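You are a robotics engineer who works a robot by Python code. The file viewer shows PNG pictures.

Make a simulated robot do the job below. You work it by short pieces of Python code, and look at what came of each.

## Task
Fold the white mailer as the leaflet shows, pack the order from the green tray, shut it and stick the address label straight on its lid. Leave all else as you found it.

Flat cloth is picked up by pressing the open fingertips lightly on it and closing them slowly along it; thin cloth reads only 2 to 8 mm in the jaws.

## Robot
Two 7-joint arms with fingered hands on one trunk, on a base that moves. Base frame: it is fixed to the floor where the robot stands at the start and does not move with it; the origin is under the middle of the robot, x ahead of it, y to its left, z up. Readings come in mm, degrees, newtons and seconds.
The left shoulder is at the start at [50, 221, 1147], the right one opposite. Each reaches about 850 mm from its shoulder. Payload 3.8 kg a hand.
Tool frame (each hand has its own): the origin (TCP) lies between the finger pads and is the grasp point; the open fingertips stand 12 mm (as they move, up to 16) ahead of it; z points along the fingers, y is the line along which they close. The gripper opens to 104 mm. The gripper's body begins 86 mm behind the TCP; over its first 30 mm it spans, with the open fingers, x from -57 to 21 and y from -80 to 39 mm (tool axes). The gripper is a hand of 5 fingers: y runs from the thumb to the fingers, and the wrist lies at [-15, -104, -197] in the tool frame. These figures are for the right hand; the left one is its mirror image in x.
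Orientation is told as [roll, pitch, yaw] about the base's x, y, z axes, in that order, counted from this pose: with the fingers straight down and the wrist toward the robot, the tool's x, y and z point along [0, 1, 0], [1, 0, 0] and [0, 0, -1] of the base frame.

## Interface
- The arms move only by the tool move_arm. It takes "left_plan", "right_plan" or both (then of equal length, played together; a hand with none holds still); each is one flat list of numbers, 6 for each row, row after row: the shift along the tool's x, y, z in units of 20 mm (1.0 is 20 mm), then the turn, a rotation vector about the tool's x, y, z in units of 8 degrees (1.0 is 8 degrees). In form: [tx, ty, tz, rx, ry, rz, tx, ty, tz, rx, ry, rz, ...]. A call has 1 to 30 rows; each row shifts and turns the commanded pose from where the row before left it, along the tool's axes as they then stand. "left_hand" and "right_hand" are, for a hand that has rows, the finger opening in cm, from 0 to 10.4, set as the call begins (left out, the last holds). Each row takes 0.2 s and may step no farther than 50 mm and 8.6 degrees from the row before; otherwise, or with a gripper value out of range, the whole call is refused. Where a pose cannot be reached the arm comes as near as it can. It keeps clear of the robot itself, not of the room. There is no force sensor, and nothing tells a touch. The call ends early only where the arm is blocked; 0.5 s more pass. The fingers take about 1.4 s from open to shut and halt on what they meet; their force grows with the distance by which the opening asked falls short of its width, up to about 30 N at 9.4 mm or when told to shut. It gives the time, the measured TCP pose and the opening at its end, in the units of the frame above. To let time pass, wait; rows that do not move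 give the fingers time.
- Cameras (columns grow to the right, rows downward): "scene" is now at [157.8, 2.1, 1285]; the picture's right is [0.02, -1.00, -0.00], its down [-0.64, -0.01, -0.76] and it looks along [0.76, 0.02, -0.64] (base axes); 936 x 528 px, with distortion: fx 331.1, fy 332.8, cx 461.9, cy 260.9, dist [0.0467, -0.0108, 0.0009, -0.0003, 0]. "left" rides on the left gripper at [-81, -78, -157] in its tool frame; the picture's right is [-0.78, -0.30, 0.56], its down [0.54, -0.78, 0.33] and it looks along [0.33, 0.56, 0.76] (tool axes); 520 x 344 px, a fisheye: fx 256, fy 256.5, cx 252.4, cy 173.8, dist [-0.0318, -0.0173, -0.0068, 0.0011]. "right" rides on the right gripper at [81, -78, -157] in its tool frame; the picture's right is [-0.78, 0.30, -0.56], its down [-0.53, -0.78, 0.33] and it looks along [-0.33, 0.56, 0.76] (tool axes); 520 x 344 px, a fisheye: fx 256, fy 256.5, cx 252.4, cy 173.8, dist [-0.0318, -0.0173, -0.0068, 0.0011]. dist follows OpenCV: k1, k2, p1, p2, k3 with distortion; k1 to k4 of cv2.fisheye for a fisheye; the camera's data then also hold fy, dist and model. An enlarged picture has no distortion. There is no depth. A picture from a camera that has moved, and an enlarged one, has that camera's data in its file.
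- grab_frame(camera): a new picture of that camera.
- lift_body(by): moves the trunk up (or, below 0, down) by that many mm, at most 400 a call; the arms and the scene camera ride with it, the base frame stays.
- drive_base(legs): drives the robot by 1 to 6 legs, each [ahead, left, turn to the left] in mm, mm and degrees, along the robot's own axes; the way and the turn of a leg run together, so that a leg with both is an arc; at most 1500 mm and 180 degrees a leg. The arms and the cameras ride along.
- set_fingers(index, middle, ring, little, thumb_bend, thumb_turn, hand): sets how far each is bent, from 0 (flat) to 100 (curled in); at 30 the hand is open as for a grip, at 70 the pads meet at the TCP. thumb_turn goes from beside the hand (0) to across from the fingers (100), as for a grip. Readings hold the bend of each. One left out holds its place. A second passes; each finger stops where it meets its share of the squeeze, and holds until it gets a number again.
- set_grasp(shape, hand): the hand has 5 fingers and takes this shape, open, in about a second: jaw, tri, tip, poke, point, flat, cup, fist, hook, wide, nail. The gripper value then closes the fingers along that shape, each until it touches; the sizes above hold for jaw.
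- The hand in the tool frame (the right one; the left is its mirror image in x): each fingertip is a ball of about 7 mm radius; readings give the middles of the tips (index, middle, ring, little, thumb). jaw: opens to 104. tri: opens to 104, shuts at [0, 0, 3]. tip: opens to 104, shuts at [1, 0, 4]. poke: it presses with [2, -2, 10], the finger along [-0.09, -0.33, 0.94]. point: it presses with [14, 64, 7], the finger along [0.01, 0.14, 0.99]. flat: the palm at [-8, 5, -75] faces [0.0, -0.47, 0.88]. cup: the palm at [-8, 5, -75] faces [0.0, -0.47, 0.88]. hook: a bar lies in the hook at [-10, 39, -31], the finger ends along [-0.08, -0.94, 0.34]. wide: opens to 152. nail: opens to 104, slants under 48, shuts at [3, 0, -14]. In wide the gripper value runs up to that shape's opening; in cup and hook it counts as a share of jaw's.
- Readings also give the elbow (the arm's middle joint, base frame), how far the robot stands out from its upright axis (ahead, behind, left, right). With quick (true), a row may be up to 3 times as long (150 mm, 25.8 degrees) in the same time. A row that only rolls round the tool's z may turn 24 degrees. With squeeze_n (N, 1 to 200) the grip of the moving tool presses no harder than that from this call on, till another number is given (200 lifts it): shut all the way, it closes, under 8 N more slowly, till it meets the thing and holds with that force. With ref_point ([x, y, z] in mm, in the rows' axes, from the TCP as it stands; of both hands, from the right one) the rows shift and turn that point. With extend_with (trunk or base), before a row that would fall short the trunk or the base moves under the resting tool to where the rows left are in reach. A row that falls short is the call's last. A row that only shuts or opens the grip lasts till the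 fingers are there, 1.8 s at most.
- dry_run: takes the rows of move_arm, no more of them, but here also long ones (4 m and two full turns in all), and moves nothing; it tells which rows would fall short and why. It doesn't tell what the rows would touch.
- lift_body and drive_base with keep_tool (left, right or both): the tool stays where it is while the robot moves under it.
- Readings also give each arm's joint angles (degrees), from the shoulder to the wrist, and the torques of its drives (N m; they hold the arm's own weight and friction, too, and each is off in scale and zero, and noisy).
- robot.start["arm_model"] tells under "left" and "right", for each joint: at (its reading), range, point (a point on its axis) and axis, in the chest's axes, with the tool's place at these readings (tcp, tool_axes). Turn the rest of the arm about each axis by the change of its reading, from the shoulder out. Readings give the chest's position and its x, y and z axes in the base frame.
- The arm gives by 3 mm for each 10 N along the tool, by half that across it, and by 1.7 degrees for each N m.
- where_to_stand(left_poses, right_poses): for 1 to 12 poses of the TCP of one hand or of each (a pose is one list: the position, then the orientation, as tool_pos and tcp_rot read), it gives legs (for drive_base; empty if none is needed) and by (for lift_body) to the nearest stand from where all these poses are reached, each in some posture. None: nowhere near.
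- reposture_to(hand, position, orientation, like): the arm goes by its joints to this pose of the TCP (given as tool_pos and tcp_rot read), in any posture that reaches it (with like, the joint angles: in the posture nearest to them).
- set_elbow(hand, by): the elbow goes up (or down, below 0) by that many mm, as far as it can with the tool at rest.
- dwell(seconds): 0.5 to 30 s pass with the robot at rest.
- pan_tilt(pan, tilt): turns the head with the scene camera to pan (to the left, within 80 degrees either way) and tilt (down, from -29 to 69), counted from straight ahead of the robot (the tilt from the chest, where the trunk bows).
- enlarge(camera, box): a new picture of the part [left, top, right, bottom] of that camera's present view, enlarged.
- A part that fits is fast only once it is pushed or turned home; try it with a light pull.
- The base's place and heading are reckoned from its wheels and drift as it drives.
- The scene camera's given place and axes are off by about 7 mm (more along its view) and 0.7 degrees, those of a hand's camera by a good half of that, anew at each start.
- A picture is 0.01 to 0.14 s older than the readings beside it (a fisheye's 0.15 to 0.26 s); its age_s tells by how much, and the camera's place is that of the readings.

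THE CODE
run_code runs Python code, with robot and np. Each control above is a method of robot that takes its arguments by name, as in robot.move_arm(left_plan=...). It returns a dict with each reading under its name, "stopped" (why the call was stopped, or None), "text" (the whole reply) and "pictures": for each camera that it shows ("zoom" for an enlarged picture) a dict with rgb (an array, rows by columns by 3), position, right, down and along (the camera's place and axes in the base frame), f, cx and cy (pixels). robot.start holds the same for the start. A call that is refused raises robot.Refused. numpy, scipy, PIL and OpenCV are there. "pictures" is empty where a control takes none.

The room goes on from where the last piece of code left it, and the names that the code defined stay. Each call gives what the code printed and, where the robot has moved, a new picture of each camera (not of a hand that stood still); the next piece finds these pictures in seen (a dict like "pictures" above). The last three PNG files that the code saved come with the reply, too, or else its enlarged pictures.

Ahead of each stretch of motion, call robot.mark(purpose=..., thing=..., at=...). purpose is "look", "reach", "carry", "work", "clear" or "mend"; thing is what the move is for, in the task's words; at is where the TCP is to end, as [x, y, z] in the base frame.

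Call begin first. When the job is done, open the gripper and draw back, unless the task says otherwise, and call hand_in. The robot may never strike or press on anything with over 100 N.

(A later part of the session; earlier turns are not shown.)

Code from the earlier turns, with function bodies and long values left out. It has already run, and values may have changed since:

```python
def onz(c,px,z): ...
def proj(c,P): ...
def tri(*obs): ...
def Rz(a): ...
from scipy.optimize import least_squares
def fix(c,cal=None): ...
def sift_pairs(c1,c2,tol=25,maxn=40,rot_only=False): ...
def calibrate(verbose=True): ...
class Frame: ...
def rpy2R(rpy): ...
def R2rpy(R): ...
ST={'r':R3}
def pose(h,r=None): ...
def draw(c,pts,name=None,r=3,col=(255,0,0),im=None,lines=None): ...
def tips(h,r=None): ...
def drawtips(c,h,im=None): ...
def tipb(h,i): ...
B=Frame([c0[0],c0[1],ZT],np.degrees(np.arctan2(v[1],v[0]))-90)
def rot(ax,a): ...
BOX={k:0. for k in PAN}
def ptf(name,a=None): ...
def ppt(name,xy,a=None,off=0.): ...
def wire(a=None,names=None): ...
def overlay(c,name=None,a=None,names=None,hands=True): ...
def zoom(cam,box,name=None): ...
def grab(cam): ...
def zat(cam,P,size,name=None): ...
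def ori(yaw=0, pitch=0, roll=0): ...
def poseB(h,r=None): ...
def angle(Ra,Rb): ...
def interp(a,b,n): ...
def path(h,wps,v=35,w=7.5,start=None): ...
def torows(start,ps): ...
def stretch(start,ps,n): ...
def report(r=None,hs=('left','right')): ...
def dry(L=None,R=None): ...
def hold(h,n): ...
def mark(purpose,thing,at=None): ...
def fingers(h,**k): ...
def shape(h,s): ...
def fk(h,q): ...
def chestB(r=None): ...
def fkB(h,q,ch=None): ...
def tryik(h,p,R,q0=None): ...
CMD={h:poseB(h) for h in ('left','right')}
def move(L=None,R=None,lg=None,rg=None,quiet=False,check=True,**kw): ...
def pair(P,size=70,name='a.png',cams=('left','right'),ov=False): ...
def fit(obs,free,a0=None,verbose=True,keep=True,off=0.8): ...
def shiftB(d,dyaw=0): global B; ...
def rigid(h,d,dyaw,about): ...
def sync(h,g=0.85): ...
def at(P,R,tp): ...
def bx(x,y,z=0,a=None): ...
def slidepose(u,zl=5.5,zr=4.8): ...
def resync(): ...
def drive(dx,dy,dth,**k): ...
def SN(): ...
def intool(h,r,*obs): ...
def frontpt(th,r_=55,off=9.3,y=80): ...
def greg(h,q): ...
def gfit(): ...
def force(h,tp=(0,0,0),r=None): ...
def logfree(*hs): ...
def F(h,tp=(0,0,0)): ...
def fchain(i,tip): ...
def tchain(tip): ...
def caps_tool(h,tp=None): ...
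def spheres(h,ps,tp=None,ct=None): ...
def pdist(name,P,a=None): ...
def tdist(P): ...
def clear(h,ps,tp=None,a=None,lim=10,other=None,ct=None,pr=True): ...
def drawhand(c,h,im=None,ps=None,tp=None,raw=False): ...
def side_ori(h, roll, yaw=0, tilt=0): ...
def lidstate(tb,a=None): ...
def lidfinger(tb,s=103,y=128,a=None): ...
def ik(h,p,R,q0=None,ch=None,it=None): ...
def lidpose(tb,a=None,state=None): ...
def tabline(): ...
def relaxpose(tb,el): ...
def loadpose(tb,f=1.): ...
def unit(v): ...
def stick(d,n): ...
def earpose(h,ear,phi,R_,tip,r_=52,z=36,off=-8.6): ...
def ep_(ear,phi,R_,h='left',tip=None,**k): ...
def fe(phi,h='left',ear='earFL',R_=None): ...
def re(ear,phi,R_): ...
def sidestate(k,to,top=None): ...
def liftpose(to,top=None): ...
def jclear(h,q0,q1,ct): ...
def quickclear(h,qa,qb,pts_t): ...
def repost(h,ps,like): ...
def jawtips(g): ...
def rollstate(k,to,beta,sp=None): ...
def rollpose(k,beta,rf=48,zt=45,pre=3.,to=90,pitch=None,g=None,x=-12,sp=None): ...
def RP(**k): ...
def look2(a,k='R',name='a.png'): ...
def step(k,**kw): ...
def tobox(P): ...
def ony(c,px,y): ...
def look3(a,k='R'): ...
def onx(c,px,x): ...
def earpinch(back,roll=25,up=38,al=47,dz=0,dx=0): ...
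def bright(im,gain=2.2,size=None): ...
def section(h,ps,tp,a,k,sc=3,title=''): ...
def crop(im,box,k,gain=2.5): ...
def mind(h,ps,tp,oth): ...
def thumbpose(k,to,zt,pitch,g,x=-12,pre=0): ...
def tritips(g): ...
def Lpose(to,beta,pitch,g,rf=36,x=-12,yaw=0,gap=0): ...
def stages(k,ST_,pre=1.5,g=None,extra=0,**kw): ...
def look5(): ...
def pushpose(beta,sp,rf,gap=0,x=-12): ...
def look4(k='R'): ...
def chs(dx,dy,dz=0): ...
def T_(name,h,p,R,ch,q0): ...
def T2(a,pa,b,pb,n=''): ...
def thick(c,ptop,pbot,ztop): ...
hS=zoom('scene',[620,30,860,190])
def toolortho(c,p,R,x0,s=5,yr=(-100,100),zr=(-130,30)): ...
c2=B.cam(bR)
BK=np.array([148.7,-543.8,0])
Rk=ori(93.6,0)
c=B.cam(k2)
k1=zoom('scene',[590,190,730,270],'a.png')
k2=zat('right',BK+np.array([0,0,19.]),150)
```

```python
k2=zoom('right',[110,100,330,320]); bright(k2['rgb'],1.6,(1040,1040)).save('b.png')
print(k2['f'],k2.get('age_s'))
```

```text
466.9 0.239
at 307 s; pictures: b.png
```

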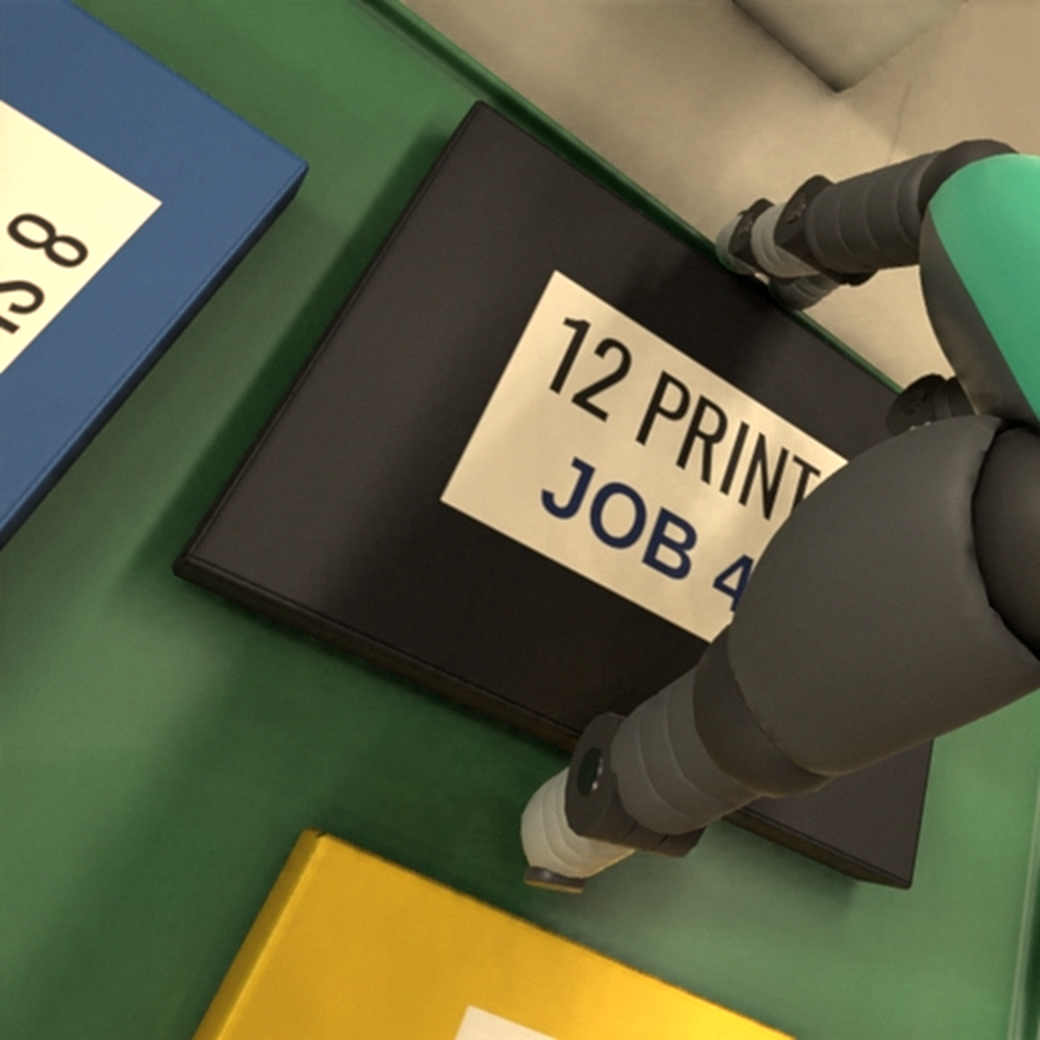

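```python
c=B.cam(k2); cs=B.cam(k1)
h2=lambda p:np.array(p)/2-.25
for z in (18.8,17,15):
    P=[onz(c,h2(px),z) for px in [(481,101),(184,556),(911,882)]]
    print(z,[p.round(1) for p in P],np.linalg.norm(P[0]-P[1]).round(1),np.linalg.norm(P[2]-P[1]).round(1))
for pr,ps in [((555,270),(337,399)),((441,498),(548,393)),((184,556),(704,488)),((481,101),(275,498)),((324,833),(727,380))]:
    print(tri((c,h2(pr)),(cs,ps)))
tp=B.frm(tips('right'))
im=draw(k1,[B.to(p) for p in tp],'a.png') if False else None
print(np.array(proj(cs,tp)).round(), (np.array(proj(c,tp))*2).round())
```

```text
18.8 [array([  73.1, -500.5,   18.8]), array([  79.6, -599.1,   18.8]), array([ 225.4, -588. ,   18.8])] 98.9 146.2
17 [array([  73.1, -499. ,   17. ]), array([  79.6, -598.9,   17. ]), array([ 227.1, -587.6,   17. ])] 100.0 147.9
15 [array([  73. , -497.4,   15. ]), array([  79.7, -598.5,   15. ]), array([ 229.1, -587.1,   15. ])] 101.3 149.8
(array([ 103.4, -522. ,   17.8]), [0.3, 0.3])
(array([ 106.8, -572.8,   18.3]), [0.5, 0.5])
(array([  79.3, -599.2,   17.2]), [0.5, 0.5])
(array([  72.8, -499.2,   16.9]), [0.3, 0.3])
(array([ 117.9, -622.1,   13. ]), [0.9, 0.9])
[[135. 296.]
 [105. 245.]
 [467.  32.]
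 [465. -22.]
 [615. 267.]] [[ 741.  240.]
 [ 800.  279.]
 [ 980.  545.]
 [1066.  579.]
 [ 561.  827.]]
at 307 s; pictures: none, as the robot has not moved
```

```python
move(R=path('right',[(np.array([148.7,-547.0,14.6]),Rk)],v=8),quiet=True)
print(force('right'))
move(R=[(np.array([148.7,-546.5,14.0]),Rk)]*3,rg=0,squeeze_n=18)
print(ST['r']['right_fingertips'],force('right'))
k1=zoom('scene',[590,190,730,270],'a.png')
```

```text
[-0.3 -0.  -2.7]
right tcp [ 149.9 -541.8   18.2] err [1.2 4.7 4.2] rot [ 0.2 -0.1  0. ] gap 98.5 bend [30.0, 31.0, 100.0, 100.0, 32.0, 98.0]
   tips [ 138.6 -483.7   15.2] [ 156.5 -484.1   13.9] [ 175.5 -546.9   80.1] [ 186.  -546.8   86. ] [ 154.  -597.7   15.1] 
   q [57.3, 45.0, -34.7, 69.1, 92.7, -94.8, -79.9] tau [13.12, 5.25, 4.88, 2.18, -0.55, -0.08, -0.15]
t 309.6 stopped None
[[7.6, 58.7, 3.2], [-10.2, 57.1, 4.5], [-25.4, -6.5, -61.9], [-35.9, -7.0, -67.8], [-0.6, -56.1, 2.9]] [-0.3 -3.5 -5.8]
at 310 s; pictures: scene, right, a.png
```

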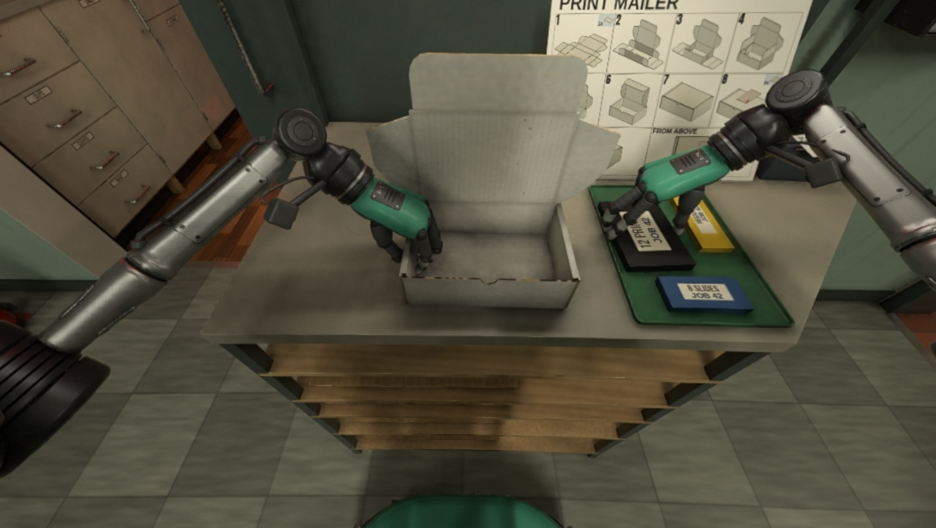

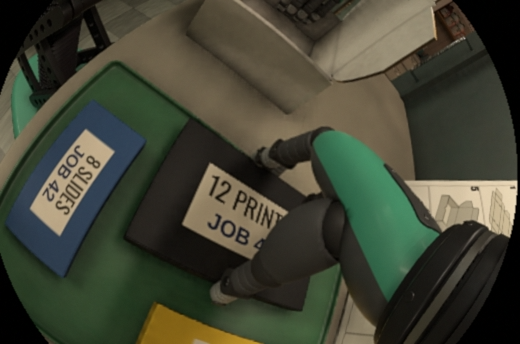

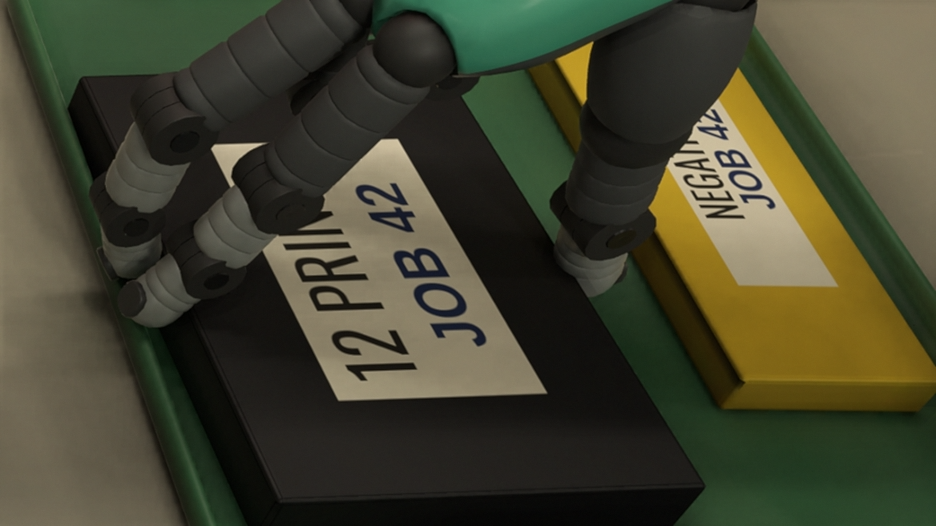

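```python
mark('carry','12 PRINTS wallet',bx(-3,-12,16))
move(R=path('right',[(np.array([149.,-543.5,24.0]),Rk),(np.array([149.,-543.5,45.0]),Rk)],v=7))
print(ST['r']['right_fingertips'],force('right'))
k1=zoom('scene',[570,170,750,280],'a.png')
```

```text
right tcp [ 149.3 -542.    46.6] err [0.3 1.5 1.6] rot [-0.2  0.1 -0.1] gap 97.8 bend [31.0, 32.0, 100.0, 100.0, 30.0, 97.0]
   tips [ 137.4 -485.5   43.6] [ 155.3 -485.6   41.9] [ 175.3 -545.8  112.3] [ 186.8 -546.   118. ] [ 151.6 -598.5   43.4] 
   q [59.5, 45.4, -34.1, 70.8, 92.9, -97.3, -77.0] tau [16.48, 3.48, 7.01, 4.58, 0.84, 0.22, -0.06]
t 311.1 stopped None
[[8.4, 57.1, 2.8], [-9.4, 56.0, 4.5], [-25.6, -5.6, -65.7], [-37.0, -6.5, -71.4], [1.2, -56.5, 3.4]] [-0.3 -0.   1.4]
at 311 s; pictures: scene, right, a.png
```

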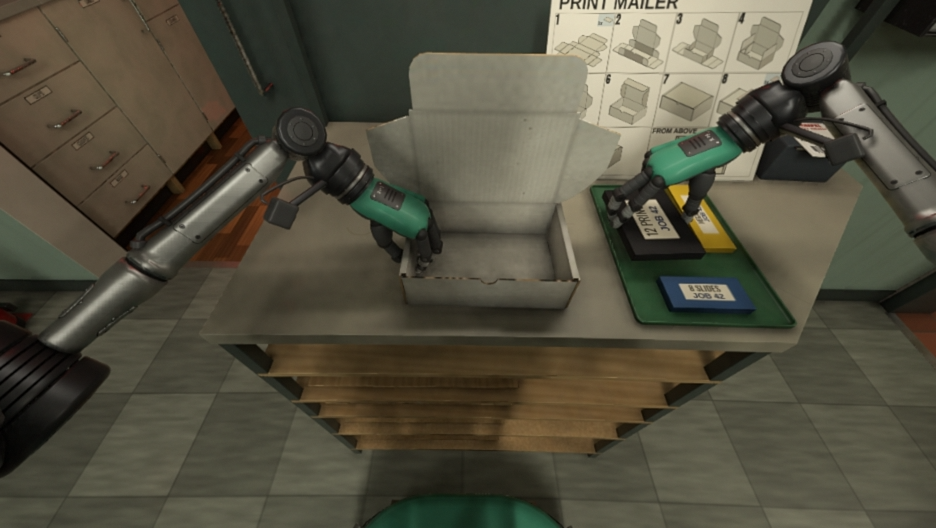

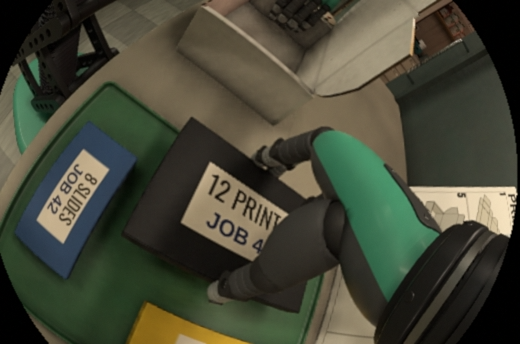

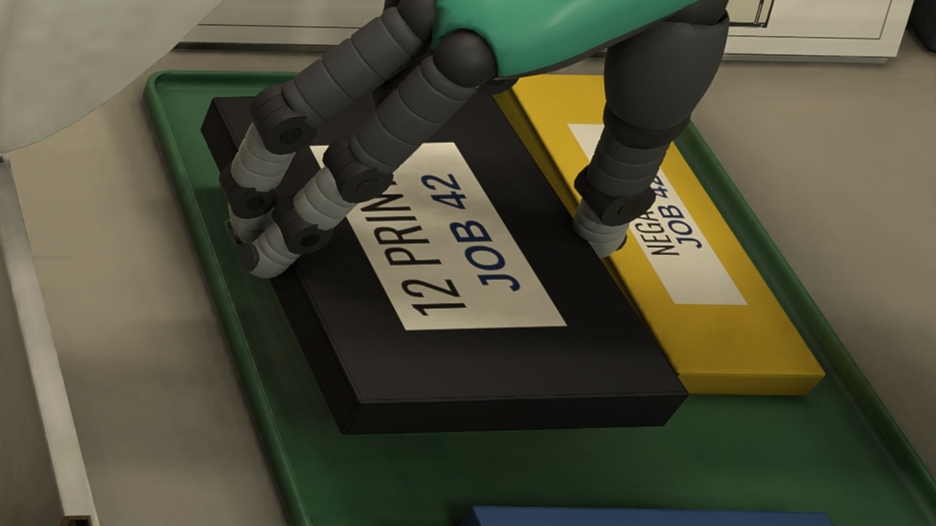

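```python
k2=zoom('right',[110,100,330,320]); bright(k2['rgb'],1.6,(1040,1040)).save('b.png')
k1=zoom('scene',[570,170,750,280],'a.png')
```

```text
at 311 s; pictures: b.png, a.png
```

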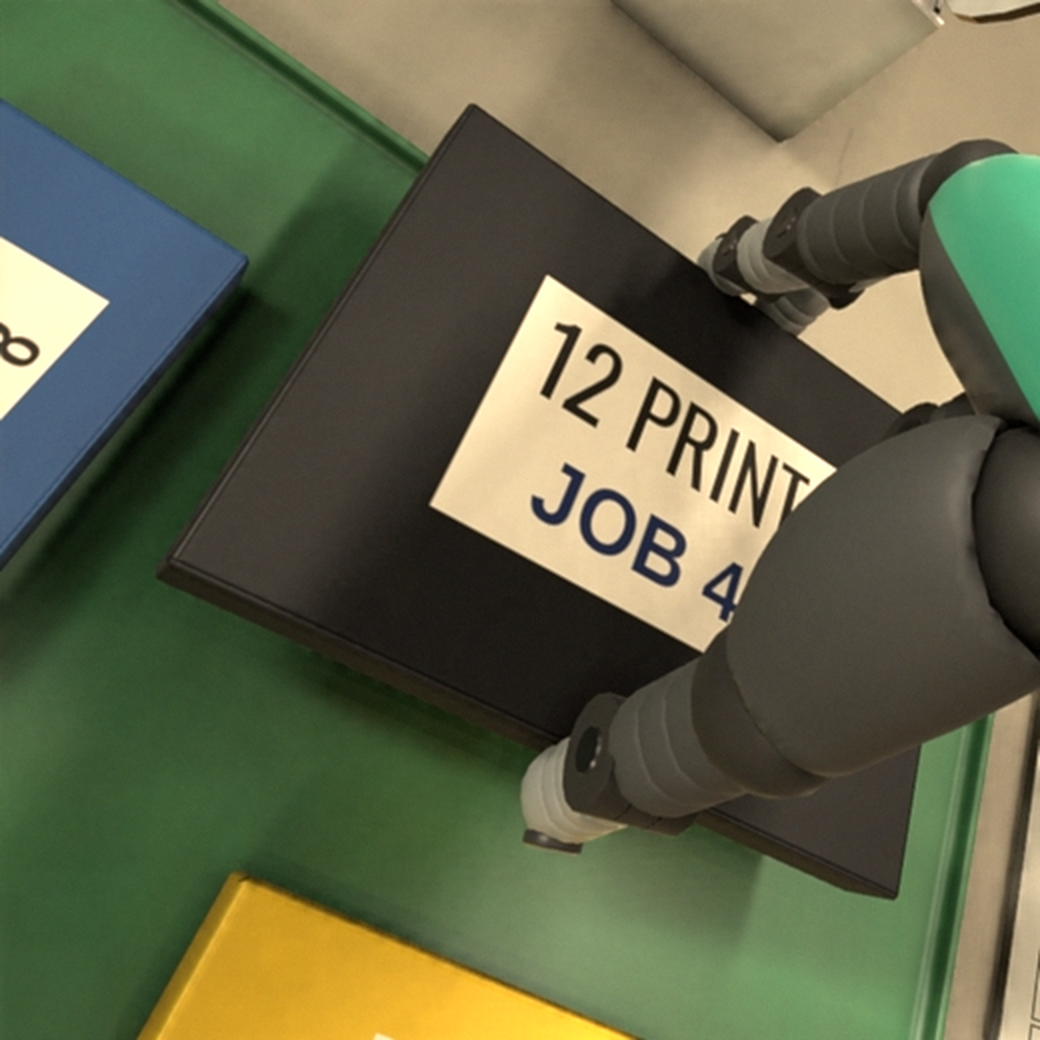

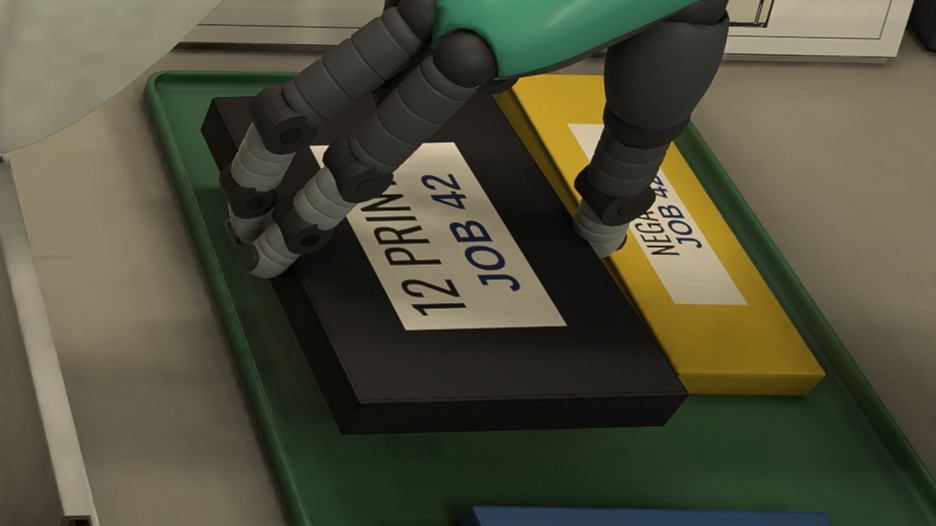

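```python
from scipy.spatial.transform import Rotation as Rot
def fitrigid(obs,p0,R0):
    def res(x):
        R=Rot.from_rotvec(np.radians(x[3:])).as_matrix()@R0; p=p0+x[:3]
        return np.concatenate([(np.array(proj(c,p+R@np.array(q,float))).ravel()-np.array(px))/c['f']*np.linalg.norm(p-c['position']) for c,px,q in obs])
    s=least_squares(res,np.zeros(6)); print('res',s.fun.round(1))
    return p0+s.x[:3],Rot.from_rotvec(np.radians(s.x[3:])).as_matrix()@R0
c=B.cam(k2); cs=B.cam(k1)
obs=[(c,h2((471,103)),(-74,50,0)),(c,h2((169,559)),(-74,-50,0)),(c,h2((897,893)),(74,-50,0)),(cs,(214,97),(74,50,0)),(cs,(360,402),(-74,50,0)),(cs,(688,393),(-74,-50,0)),(cs,(341,434),(-74,50,-15)),(cs,(666,426),(-74,-50,-15))]
p,R=poseB('right'); pi,Ri=fitrigid(obs,p,Rz(3.6) if np.shape(Rz(3.6))==(3,3) else np.eye(3))
print(pi,Rot.from_matrix(Ri).as_euler('xyz',degrees=True))
IT=(R.T@(pi-p),R.T@Ri); print(IT[0],IT[1].round(3))
def itemcorners(ps,IT=IT,d=(74,50,15)):
    p,R=ps; return np.array([p+R@(IT[0]+IT[1]@np.array([a*d[0],b*d[1],-z*d[2]])) for a in (-1,1) for b in (-1,1) for z in (0,1)])
yb=BOX['yaw']
W=[(np.array([135.,-535,85]),ori(85,0)),(np.array([85.,-480,108]),ori(55,0)),(np.array([60.,-400,112]),ori(22,0)),(bx(-10,-35,112),ori(yb+3,0)),(bx(-4,-12,100),ori(yb,0))]
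P=path('right',W,v=30,w=7.5)
for ps in P:
    C=itemcorners(ps); Cb=np.array([tobox(q) for q in C])
    print(ps[0].round(),'item x %.0f..%.0f y %.0f..%.0f zmin %.0f'%(Cb[:,0].min(),Cb[:,0].max(),Cb[:,1].min(),Cb[:,1].max(),Cb[:,2].min()),end=' ')
    clear('right',ps,np.array(ST['r']['right_fingertips']),lim=15,other=(CMD['left'],np.array(ST['r']['left_fingertips'])) if False else None)
print(dry(R=P))
```

```text
res [-1.9  0.3 -2.1 -0.5 -0.7  0.3  0.2 -0.1 -0.2 -0.1 -0.6 -1.3  0.3 -0.4 -1.9 -1.8]
[ 150.  -543.    44.3] [-1.5  0.5  3.6]
[-0.6 -1.1  2.3] [[-1.  0. -0.]
 [ 0.  1.  0.]
 [ 0.  0. -1.]]
[ 142. -539.   65.] item x -12..138 y -313..-210 zmin 46    right 
[ 135. -535.   85.] item x -22..135 y -314..-200 zmin 66    right 
[ 122. -521.   91.] item x -40..127 y -309..-178 zmin 72    right 
[ 110. -508.   96.] item x -56..118 y -302..-156 zmin 78    right flapR/middle1 14, flapR/middle2 15
[  98. -494.  102.] item x -70..107 y -294..-136 zmin 83    right flapR/middle1 13, flapR/middle2 14
[  85. -480.  108.] item x -83..95 y -285..-118 zmin 89    right 
[  80. -464.  109.] item x -88..90 y -272..-99 zmin 90    right 
[  75. -448.  110.] item x -91..83 y -258..-81 zmin 91    right 
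[  70. -432.  110.] item x -92..74 y -242..-64 zmin 91    right 
[  65. -416.  111.] item x -93..65 y -226..-48 zmin 92    right 
[  60. -400.  112.] item x -93..55 y -208..-34 zmin 93    right 
[  62. -372.  112.] item x -84..52 y -177..-8 zmin 93    right 
[  65. -343.  112.] item x -75..48 y -145..17 zmin 93    right 
[  67. -315.  112.] item x -65..43 y -112..41 zmin 93    right 
[  73. -292.  100.] item x -56..45 y -87..62 zmin 81    right lid/middle2 12, lid/index3 13, lid/middle3 13
every row is in reach
right fingertips at the last pose, as now bent (base frame): [[609.0, 675.0, 950.0], [601.0, 658.0, 948.0], [539.0, 668.0, 1019.0], [534.0, 657.0, 1024.0], [502.0, 711.0, 950.0]]
at 311 s; pictures: scene
```

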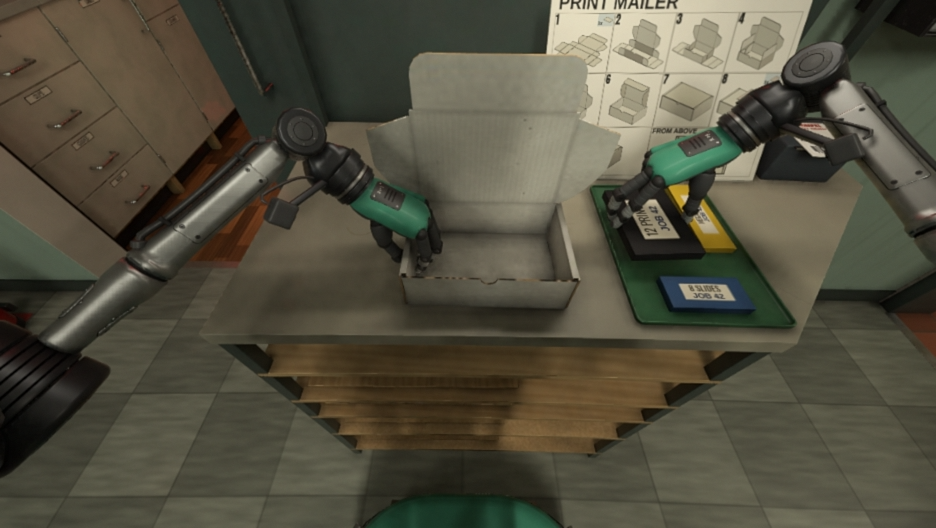

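```python
for pr,ps in [((547,275),(405,330)),((429,503),(567,325)),((169,559),(688,393)),((471,103),(360,402))]:
    print(tri((c,h2(pr)),(cs,ps)))
print(B.frm(tips('right')).round(1))
k3=zoom('scene',[600,190,650,240]); bright(k3['rgb'],2.2).save('a.png')
k4=zoom('right',[235,125,305,195]); bright(k4['rgb'],2.2,(800,800)).save('b.png')
```

```text
(array([ 104.6, -520.3,   44.5]), [1.3, 1.3])
(array([ 107.7, -571.6,   45.4]), [1.3, 1.3])
(array([  79.8, -597.9,   45.2]), [1.1, 1.1])
(array([  73.4, -497.4,   44.3]), [1.0, 1.0])
[[ 137.4 -485.5   43.6]
 [ 155.3 -485.6   41.9]
 [ 175.3 -545.8  112.3]
 [ 186.8 -546.   118. ]
 [ 151.6 -598.5   43.4]]
at 311 s; pictures: a.png, b.png
```

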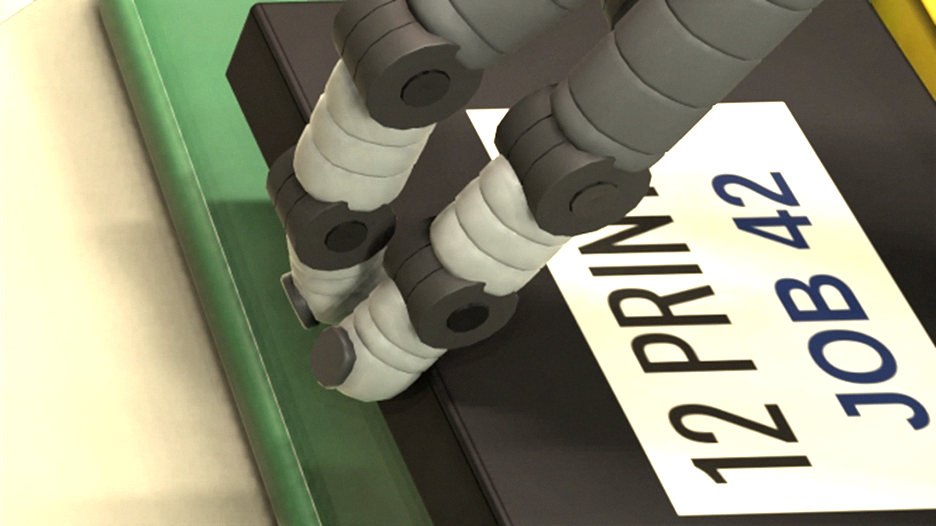

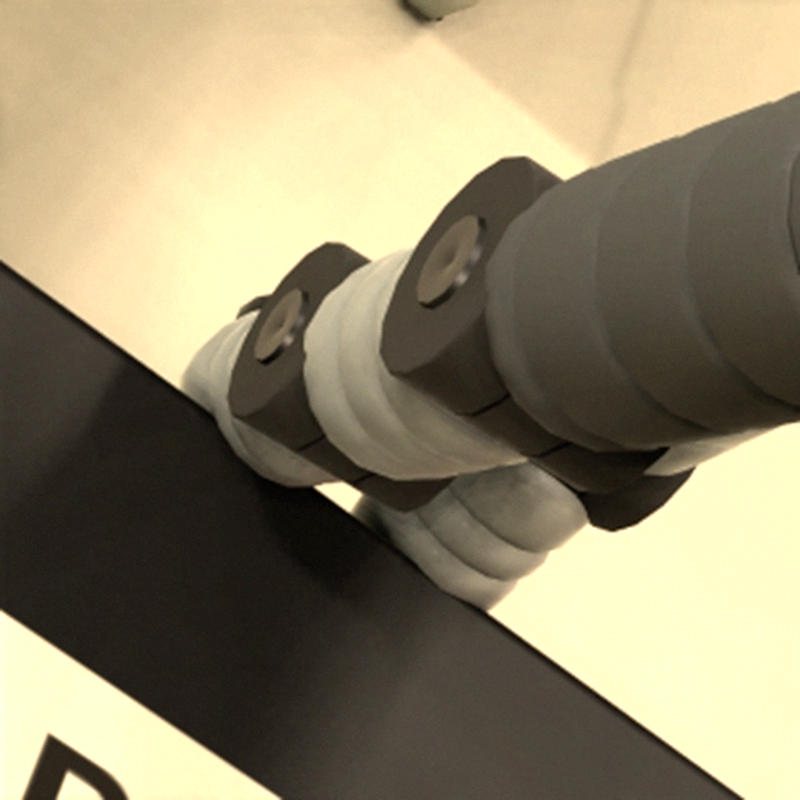

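```python
W=[(np.array([135.,-535,82]),ori(86,0)),(np.array([80.,-484,103]),ori(55,0)),(np.array([58.,-400,106]),ori(22,0)),(bx(-10,-35,104),ori(yb+3,0)),(bx(-3.5,-12,94),ori(yb,0))]
P=path('right',W,v=22,w=6)
move(R=P)
print(ST['r']['right_fingertips'],force('right'))
k1=zoom('scene',[390,150,590,320],'a.png')
```

```text
right tcp [  75.8 -290.1   95.6] err [2.5 1.9 1.6] rot [0. 0. 0.] gap 97.9 bend [31.0, 32.0, 100.0, 100.0, 32.0, 97.0]
   tips [ 132.1 -280.4   91.5] [ 131.6 -298.    91.2] [  70.5 -315.8  161.3] [  69.7 -327.2  167. ] [  19.3 -289.5   92.2] 
   q [60.1, 27.0, -54.5, 120.9, 28.7, -105.8, 63.2] tau [14.24, -0.82, 7.17, 4.16, -0.83, 0.49, 0.02]
t 315.6 stopped None
[[9.1, 56.4, 4.1], [-8.5, 55.7, 4.4], [-25.6, -5.6, -65.7], [-37.0, -6.5, -71.4], [1.2, -56.5, 3.4]] [-0.6 -0.5  2.3]
at 316 s; pictures: scene, right, a.png
```

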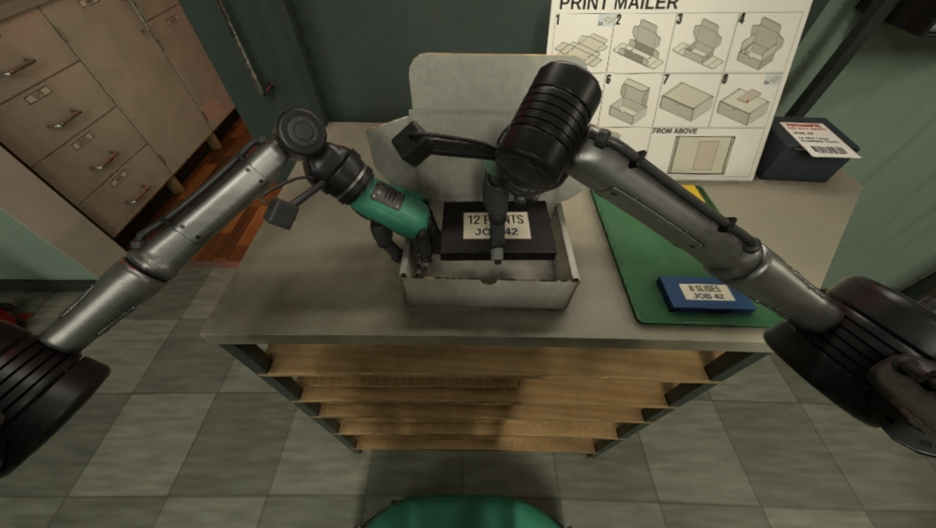

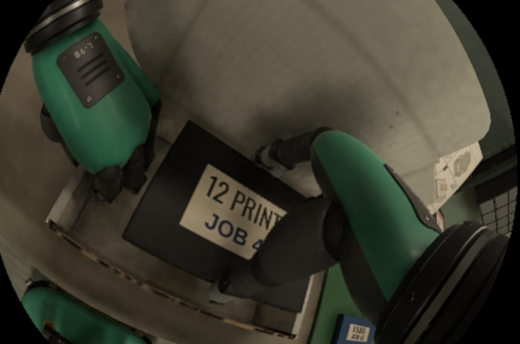

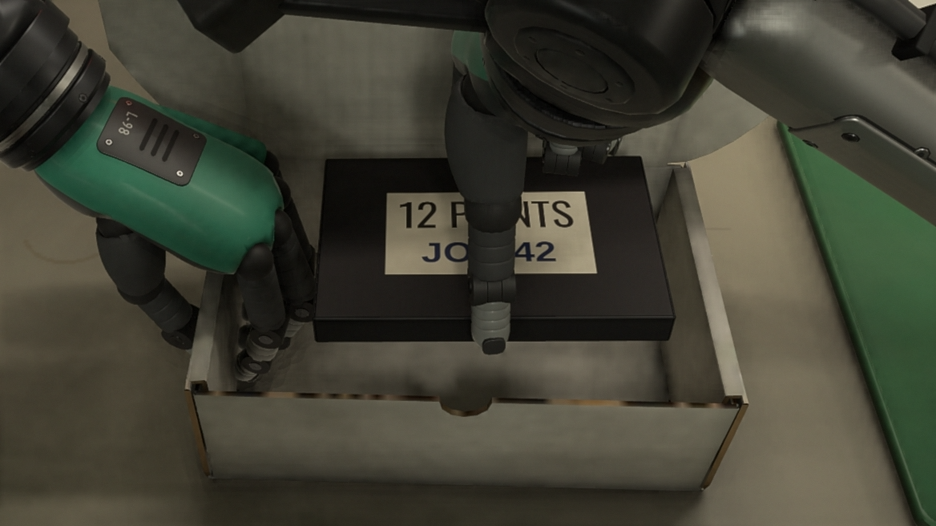

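```python
S_=spheres('left',poseB('left'),np.array(ST['r']['left_fingertips']))
print(type(S_),len(S_), S_[0] if not isinstance(S_,tuple) else [np.shape(s) for s in S_])
cs=B.cam(k1)
for px,z in [((316,315),45),((316,315),55),((316,315),35),((282,205),100),((282,205),110)]: print(onz(cs,px,z).round(1))
kl=grab('left'); bright(kl['rgb'],1.8,(1040,688)).save('a.png')
k2=zoom('right',[60,60,330,330]); bright(k2['rgb'],1.9,(1040,1040)).save('b.png')
```

```text
<class 'tuple'> 3 [(196, 3), (196,), (196,)]
[  65.7 -212.9   45. ]
[  57.1 -214.1   55. ]
[  74.3 -211.7   35. ]
[  82.3 -199.1  100. ]
[  71.6 -200.9  110. ]
at 316 s; pictures: a.png, b.png
```

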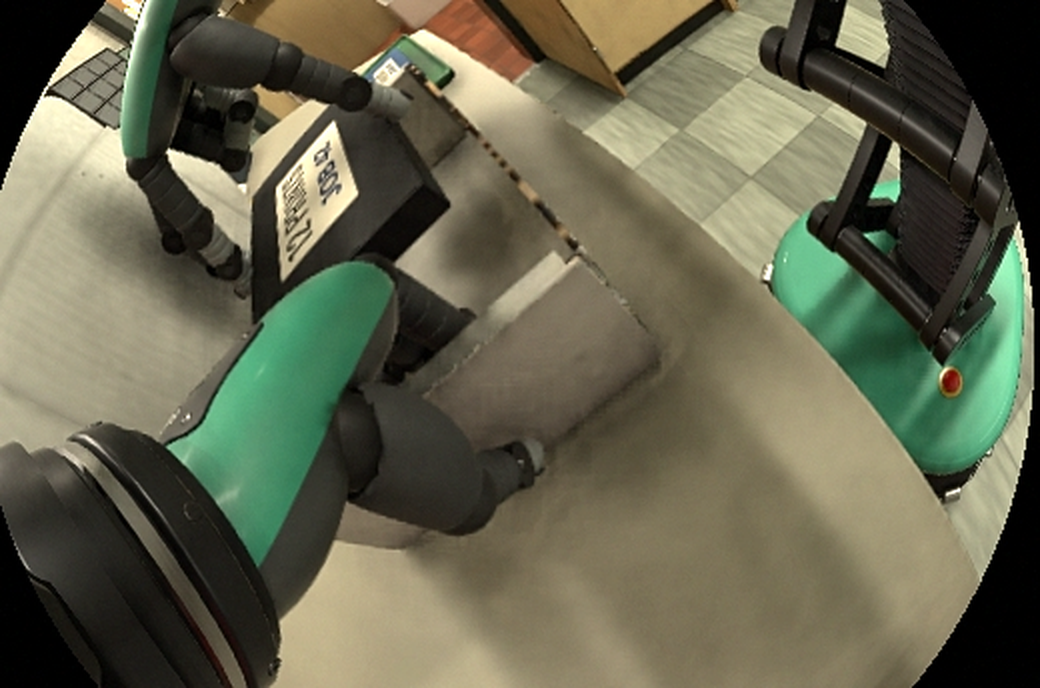

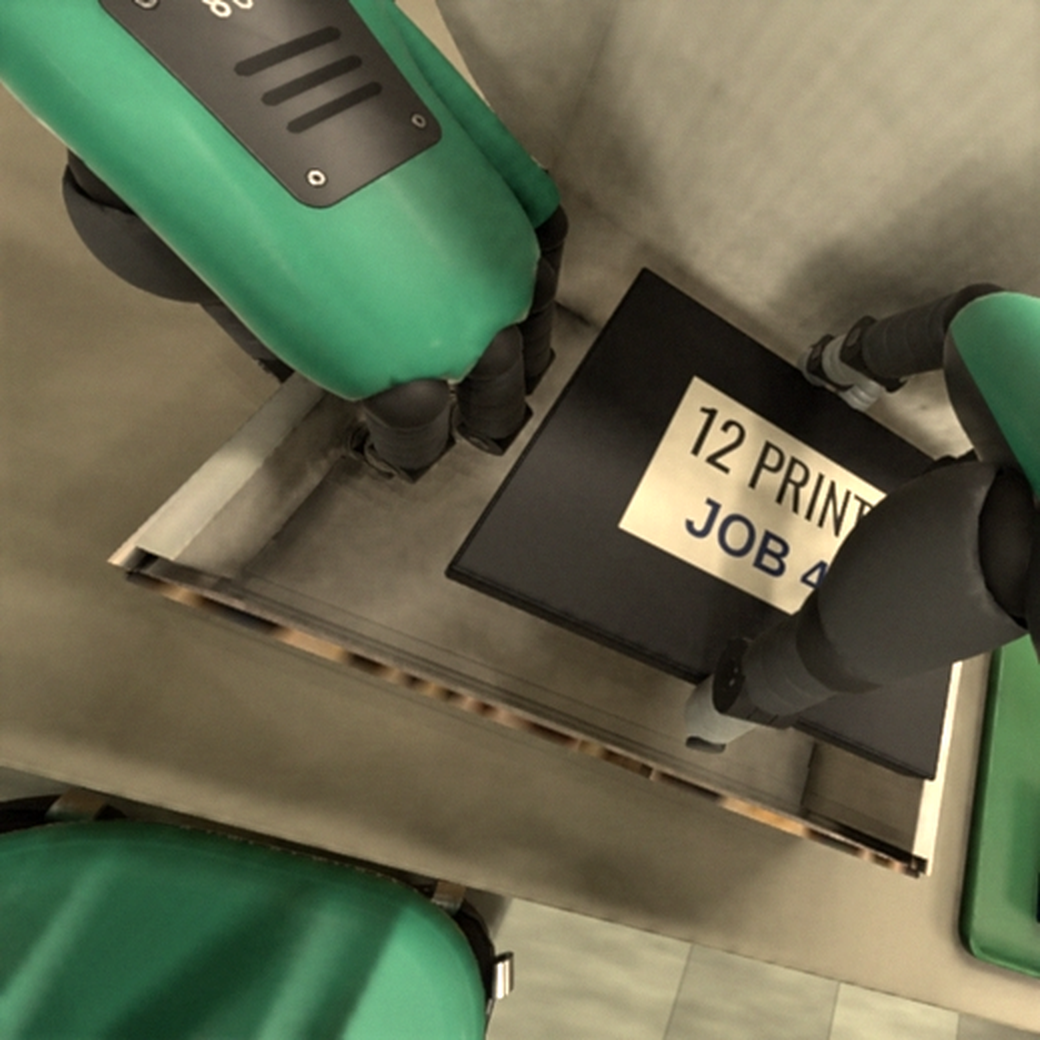

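```python
Rb=ori(yb,0)
move(R=path('right',[(bx(-3.0,-17,72),Rb),(bx(-2.5,-16,30),Rb)],v=16)+path('right',[(bx(-2.5,-16,16.5),Rb)],v=7,start=(bx(-2.5,-16,30),Rb)))
print(ST['r']['right_fingertips'],force('right'),force('left'))
k1=zoom('scene',[390,170,590,320],'a.png')
```

```text
right tcp [  75.5 -293.6   19.1] err [1.1 2.4 2.6] rot [ 0.1 -0.1  0. ] gap 97.9 bend [31.0, 32.0, 100.0, 100.0, 32.0, 97.0]
   tips [ 131.8 -283.9   15.1] [ 131.3 -301.5   14.8] [  70.  -319.4   84.7] [  69.3 -330.8   90.4] [  19.  -293.    15.6] 
   q [52.9, 30.7, -59.7, 119.2, 21.8, -95.8, 65.2] tau [12.23, 0.05, 6.41, 4.31, -0.63, 0.38, -0.07]
t 317.3 stopped None
[[9.1, 56.4, 4.1], [-8.5, 55.7, 4.4], [-25.6, -5.6, -65.7], [-37.0, -6.5, -71.4], [1.2, -56.5, 3.4]] [-0.1 -0.4 -1.1] [-0.1 -0.8  1. ]
at 317 s; pictures: scene, right, a.png
```

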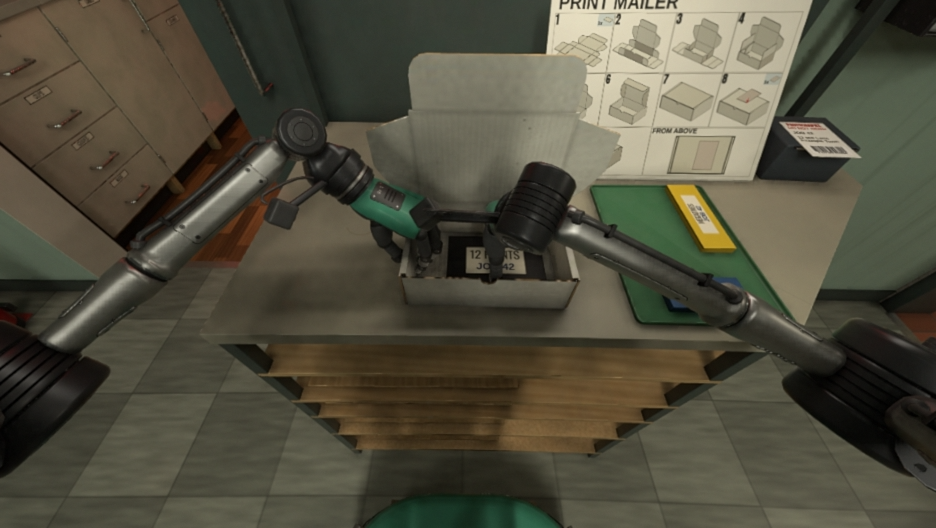

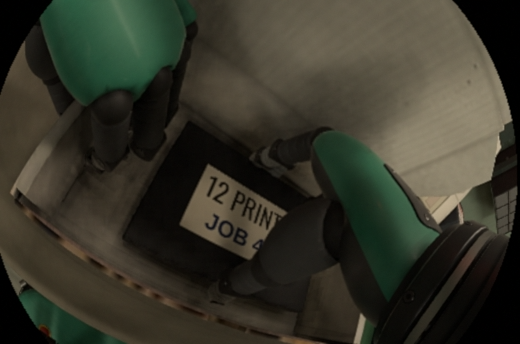

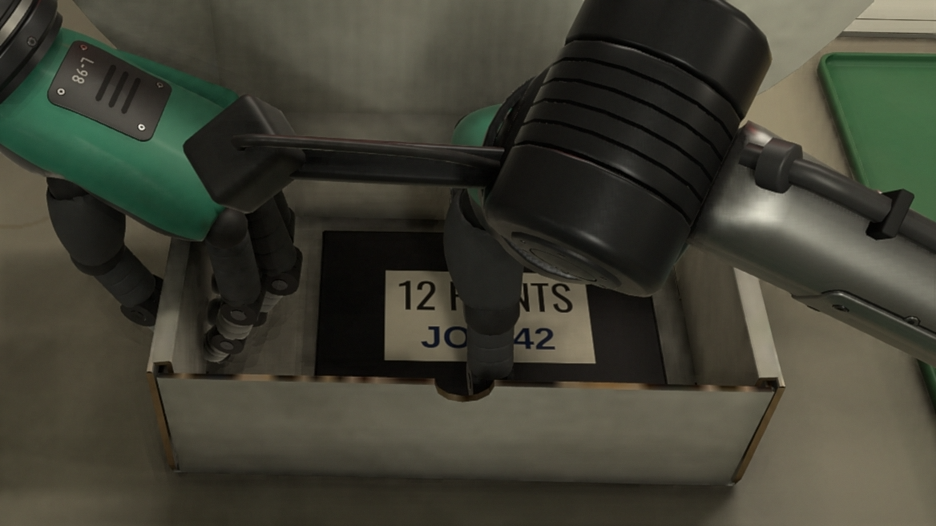

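```python
mark('clear','12 PRINTS wallet',bx(-3,-16,100))
fingers('right',index=27,middle=29,thumb_bend=29)
print(force('right'),force('left'))
yS=zoom('scene',[640,170,780,265],'a.png')
```

```text
right [30.0, 28.0, 100.0, 100.0, 30.0, 98.0] [[8.6, 59.4, 2.3], [-9.0, 62.2, 2.8], [-25.6, -5.6, -65.7], [-37.0, -6.5, -71.4], [-2.2, -60.8, 1.3]] None
[-0.3 -0.3 -0.5] [0.4 0.5 2.3]
at 319 s; pictures: scene, right, a.png
```

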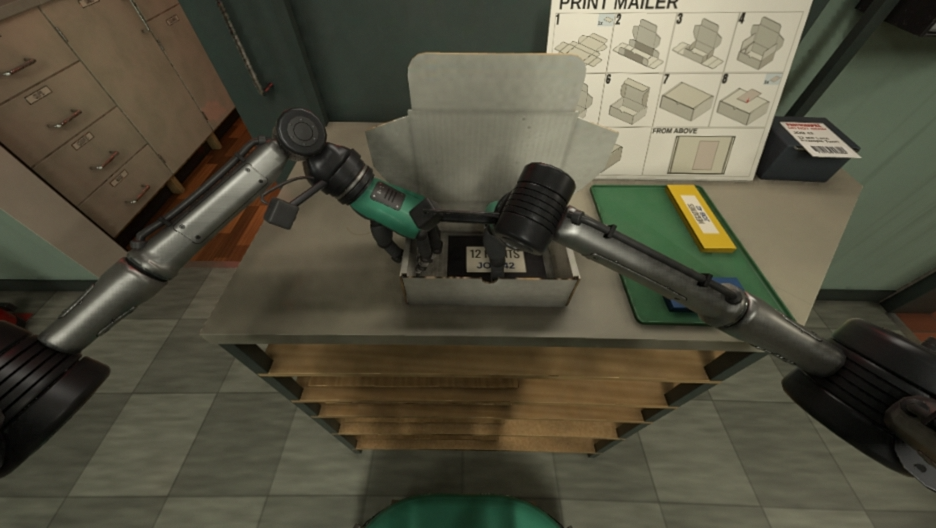

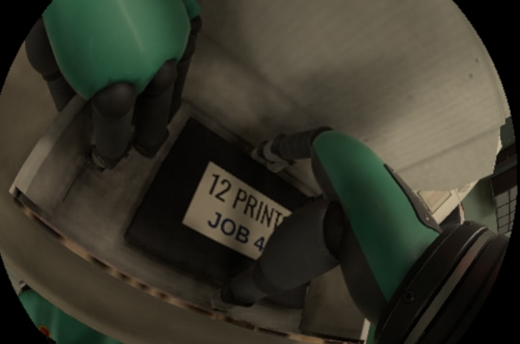

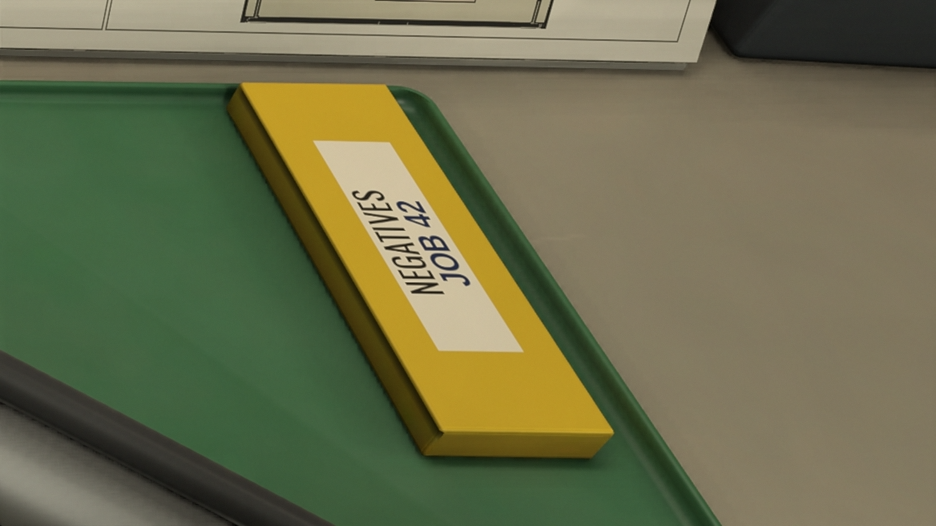

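```python
cs=B.cam(yS)
Pq=np.array([onz(cs,p,13.6) for p in [(241,84),(387,84),(614,432),(442,432)]]); print(Pq.round(1))
YC=Pq.mean(0); d=(Pq[0]+Pq[1]-Pq[2]-Pq[3])/2; yy=np.degrees(np.arctan2(d[1],d[0])); print(YC,yy,np.linalg.norm(d))
print([onz(cs,p,6).round(1) for p in [(470,160),(570,310),(680,470)]])
Ry=Rot.from_rotvec(np.radians(-5)*np.array([-np.sin(np.radians(yy)),np.cos(np.radians(yy)),0])).as_matrix()@ori(90+yy,0)
print(Ry.round(2))
YG=YC+np.array([-8,-0.2,0]); YG[2]=14
print(tryik('right',YG,Ry,np.array([60,43,-37,64,92,-94,-81.])))
W=[(bx(-4,-16,45),Rb),(bx(-6,-16,96),Rb),(bx(-14,-110,112),ori(20,0)),(np.array([90.,-520,100]),ori(58,0)),(YG+np.array([-15,12,55]),Ry),(YG+np.array([0,0,28]),Ry)]
P=path('right',W,v=38,w=8)
for ps in P[3:]: print(ps[0].round(),end=' '); clear('right',ps,tritips(80),lim=15)
print(len(P),dry(R=P))
```

```text
[[ 275.  -625.5   13.6]
 [ 276.9 -675.3   13.6]
 [ 117.9 -677.3   13.6]
 [ 116.1 -627.8   13.6]]
[ 196.5 -651.5   13.6] 0.7829468391391271 158.93010267609856
[array([ 247. , -694.9,    6. ]), array([ 176. , -695.6,    6. ]), array([ 110.8, -697.3,    6. ])]
[[-1.  -0.   0.1]
 [-0.   1.   0. ]
 [-0.1 -0.  -1. ]]
right [ 188.5 -651.7   14. ] q [  71   45  -43   41   94  -95 -101] err 0.0 0.0 elbow [-130. -668.  215.] wrist [ 188. -756.  212.]
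[  70.6   44.7  -42.6   40.8   94.4  -95.  -101.1]
[  69. -327.  101.]    right 
[  66. -359.  107.]    right 
[  64. -390.  112.]    right 
[  69. -416.  110.]    right 
[  74. -442.  107.]    right 
[  80. -468.  105.]    right 
[  85. -494.  102.]    right 
[  90. -520.  100.]    right 
[ 107. -544.   94.]    right 
[ 123. -568.   88.]    right 
[ 140. -592.   81.]    right 
[ 157. -616.   75.]    right 
[ 173. -640.   69.]    right 
[ 188. -652.   42.]    right 
17 every row is in reach
right fingertips at the last pose, as now bent (base frame): [[533.0, 372.0, 892.0], [551.0, 367.0, 892.0], [535.0, 301.0, 962.0], [545.0, 296.0, 968.0], [497.0, 256.0, 894.0]]
at 319 s; pictures: scene
```

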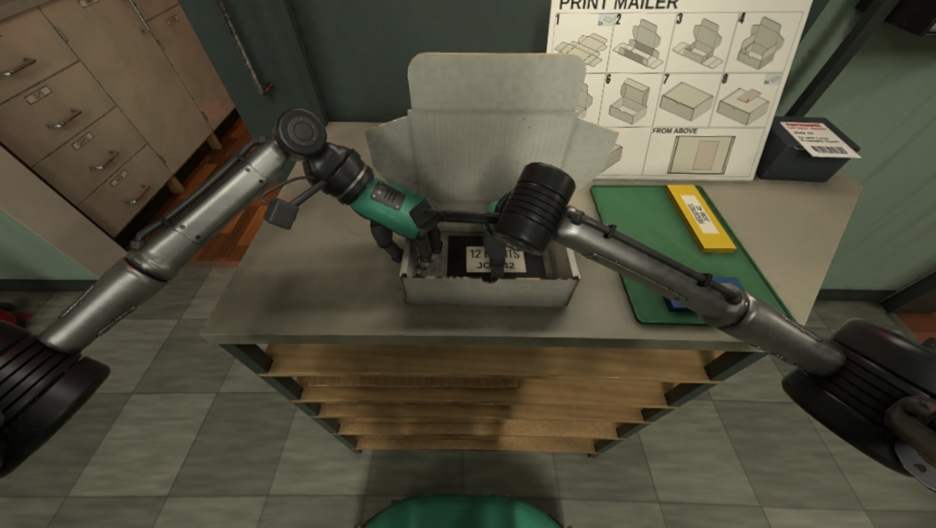

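```python
move(R=path('right',[(bx(-4,-16,30),Rb),(bx(-5,-16,62),Rb)],v=32),quiet=True)
mark('reach','NEGATIVES sleeve',YG)
W=[(bx(-6,-16,98),Rb),(bx(-14,-110,112),ori(20,0)),(np.array([90.,-520,100]),ori(58,0)),(YG+np.array([-15,12,55]),Ry),(YG+np.array([0,0,20]),Ry)]
move(R=path('right',W,v=38,w=8),rg=6.4)
print(ST['r']['right_fingertips'])
```

```text
right tcp [ 189.  -649.6   34.3] err [0.5 2.1 0.3] rot [-0.1  0.1 -0.1] gap 63.8 bend [46.0, 46.0, 95.0, 96.0, 46.0, 99.0]
   tips [ 179.7 -611.1   29.5] [ 197.6 -610.4   32.5] [ 209.7 -657.2   90.8] [ 219.  -656.9   99.1] [ 190.2 -689.5   31.6] 
   q [69.3, 43.8, -34.7, 43.5, 88.5, -98.5, -98.3] tau [15.68, 3.22, 5.08, 4.33, 0.83, 0.01, -0.04]
t 323.3 stopped None
[[9.2, 38.6, 4.0], [-8.9, 39.1, 2.5], [-25.3, -8.0, -54.5], [-35.3, -7.8, -62.0], [-0.5, -39.9, 2.8]]
at 323 s; pictures: scene, right
```

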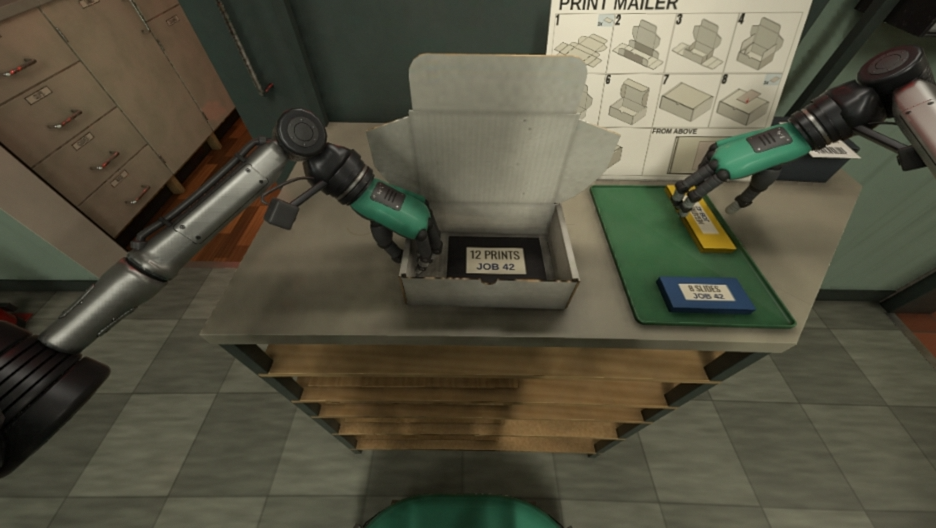

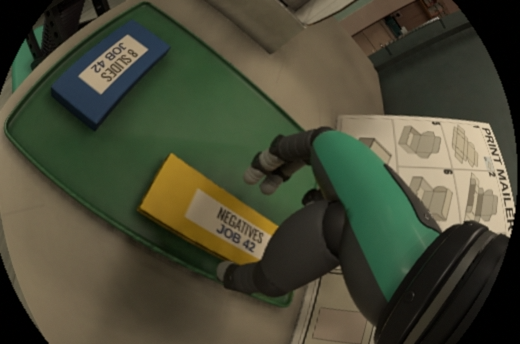

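```python
k2=zoom('right',[120,130,300,310]); bright(k2['rgb'],1.5,(1040,1040)).save('b.png')
k3=zoom('right',[30,5,190,145]); bright(k3['rgb'],1.5,(1040,1040)).save('c.png')
k1=zoom('scene',[630,215,810,330],'a.png')
```

```text
at 323 s; pictures: b.png, c.png, a.png
```

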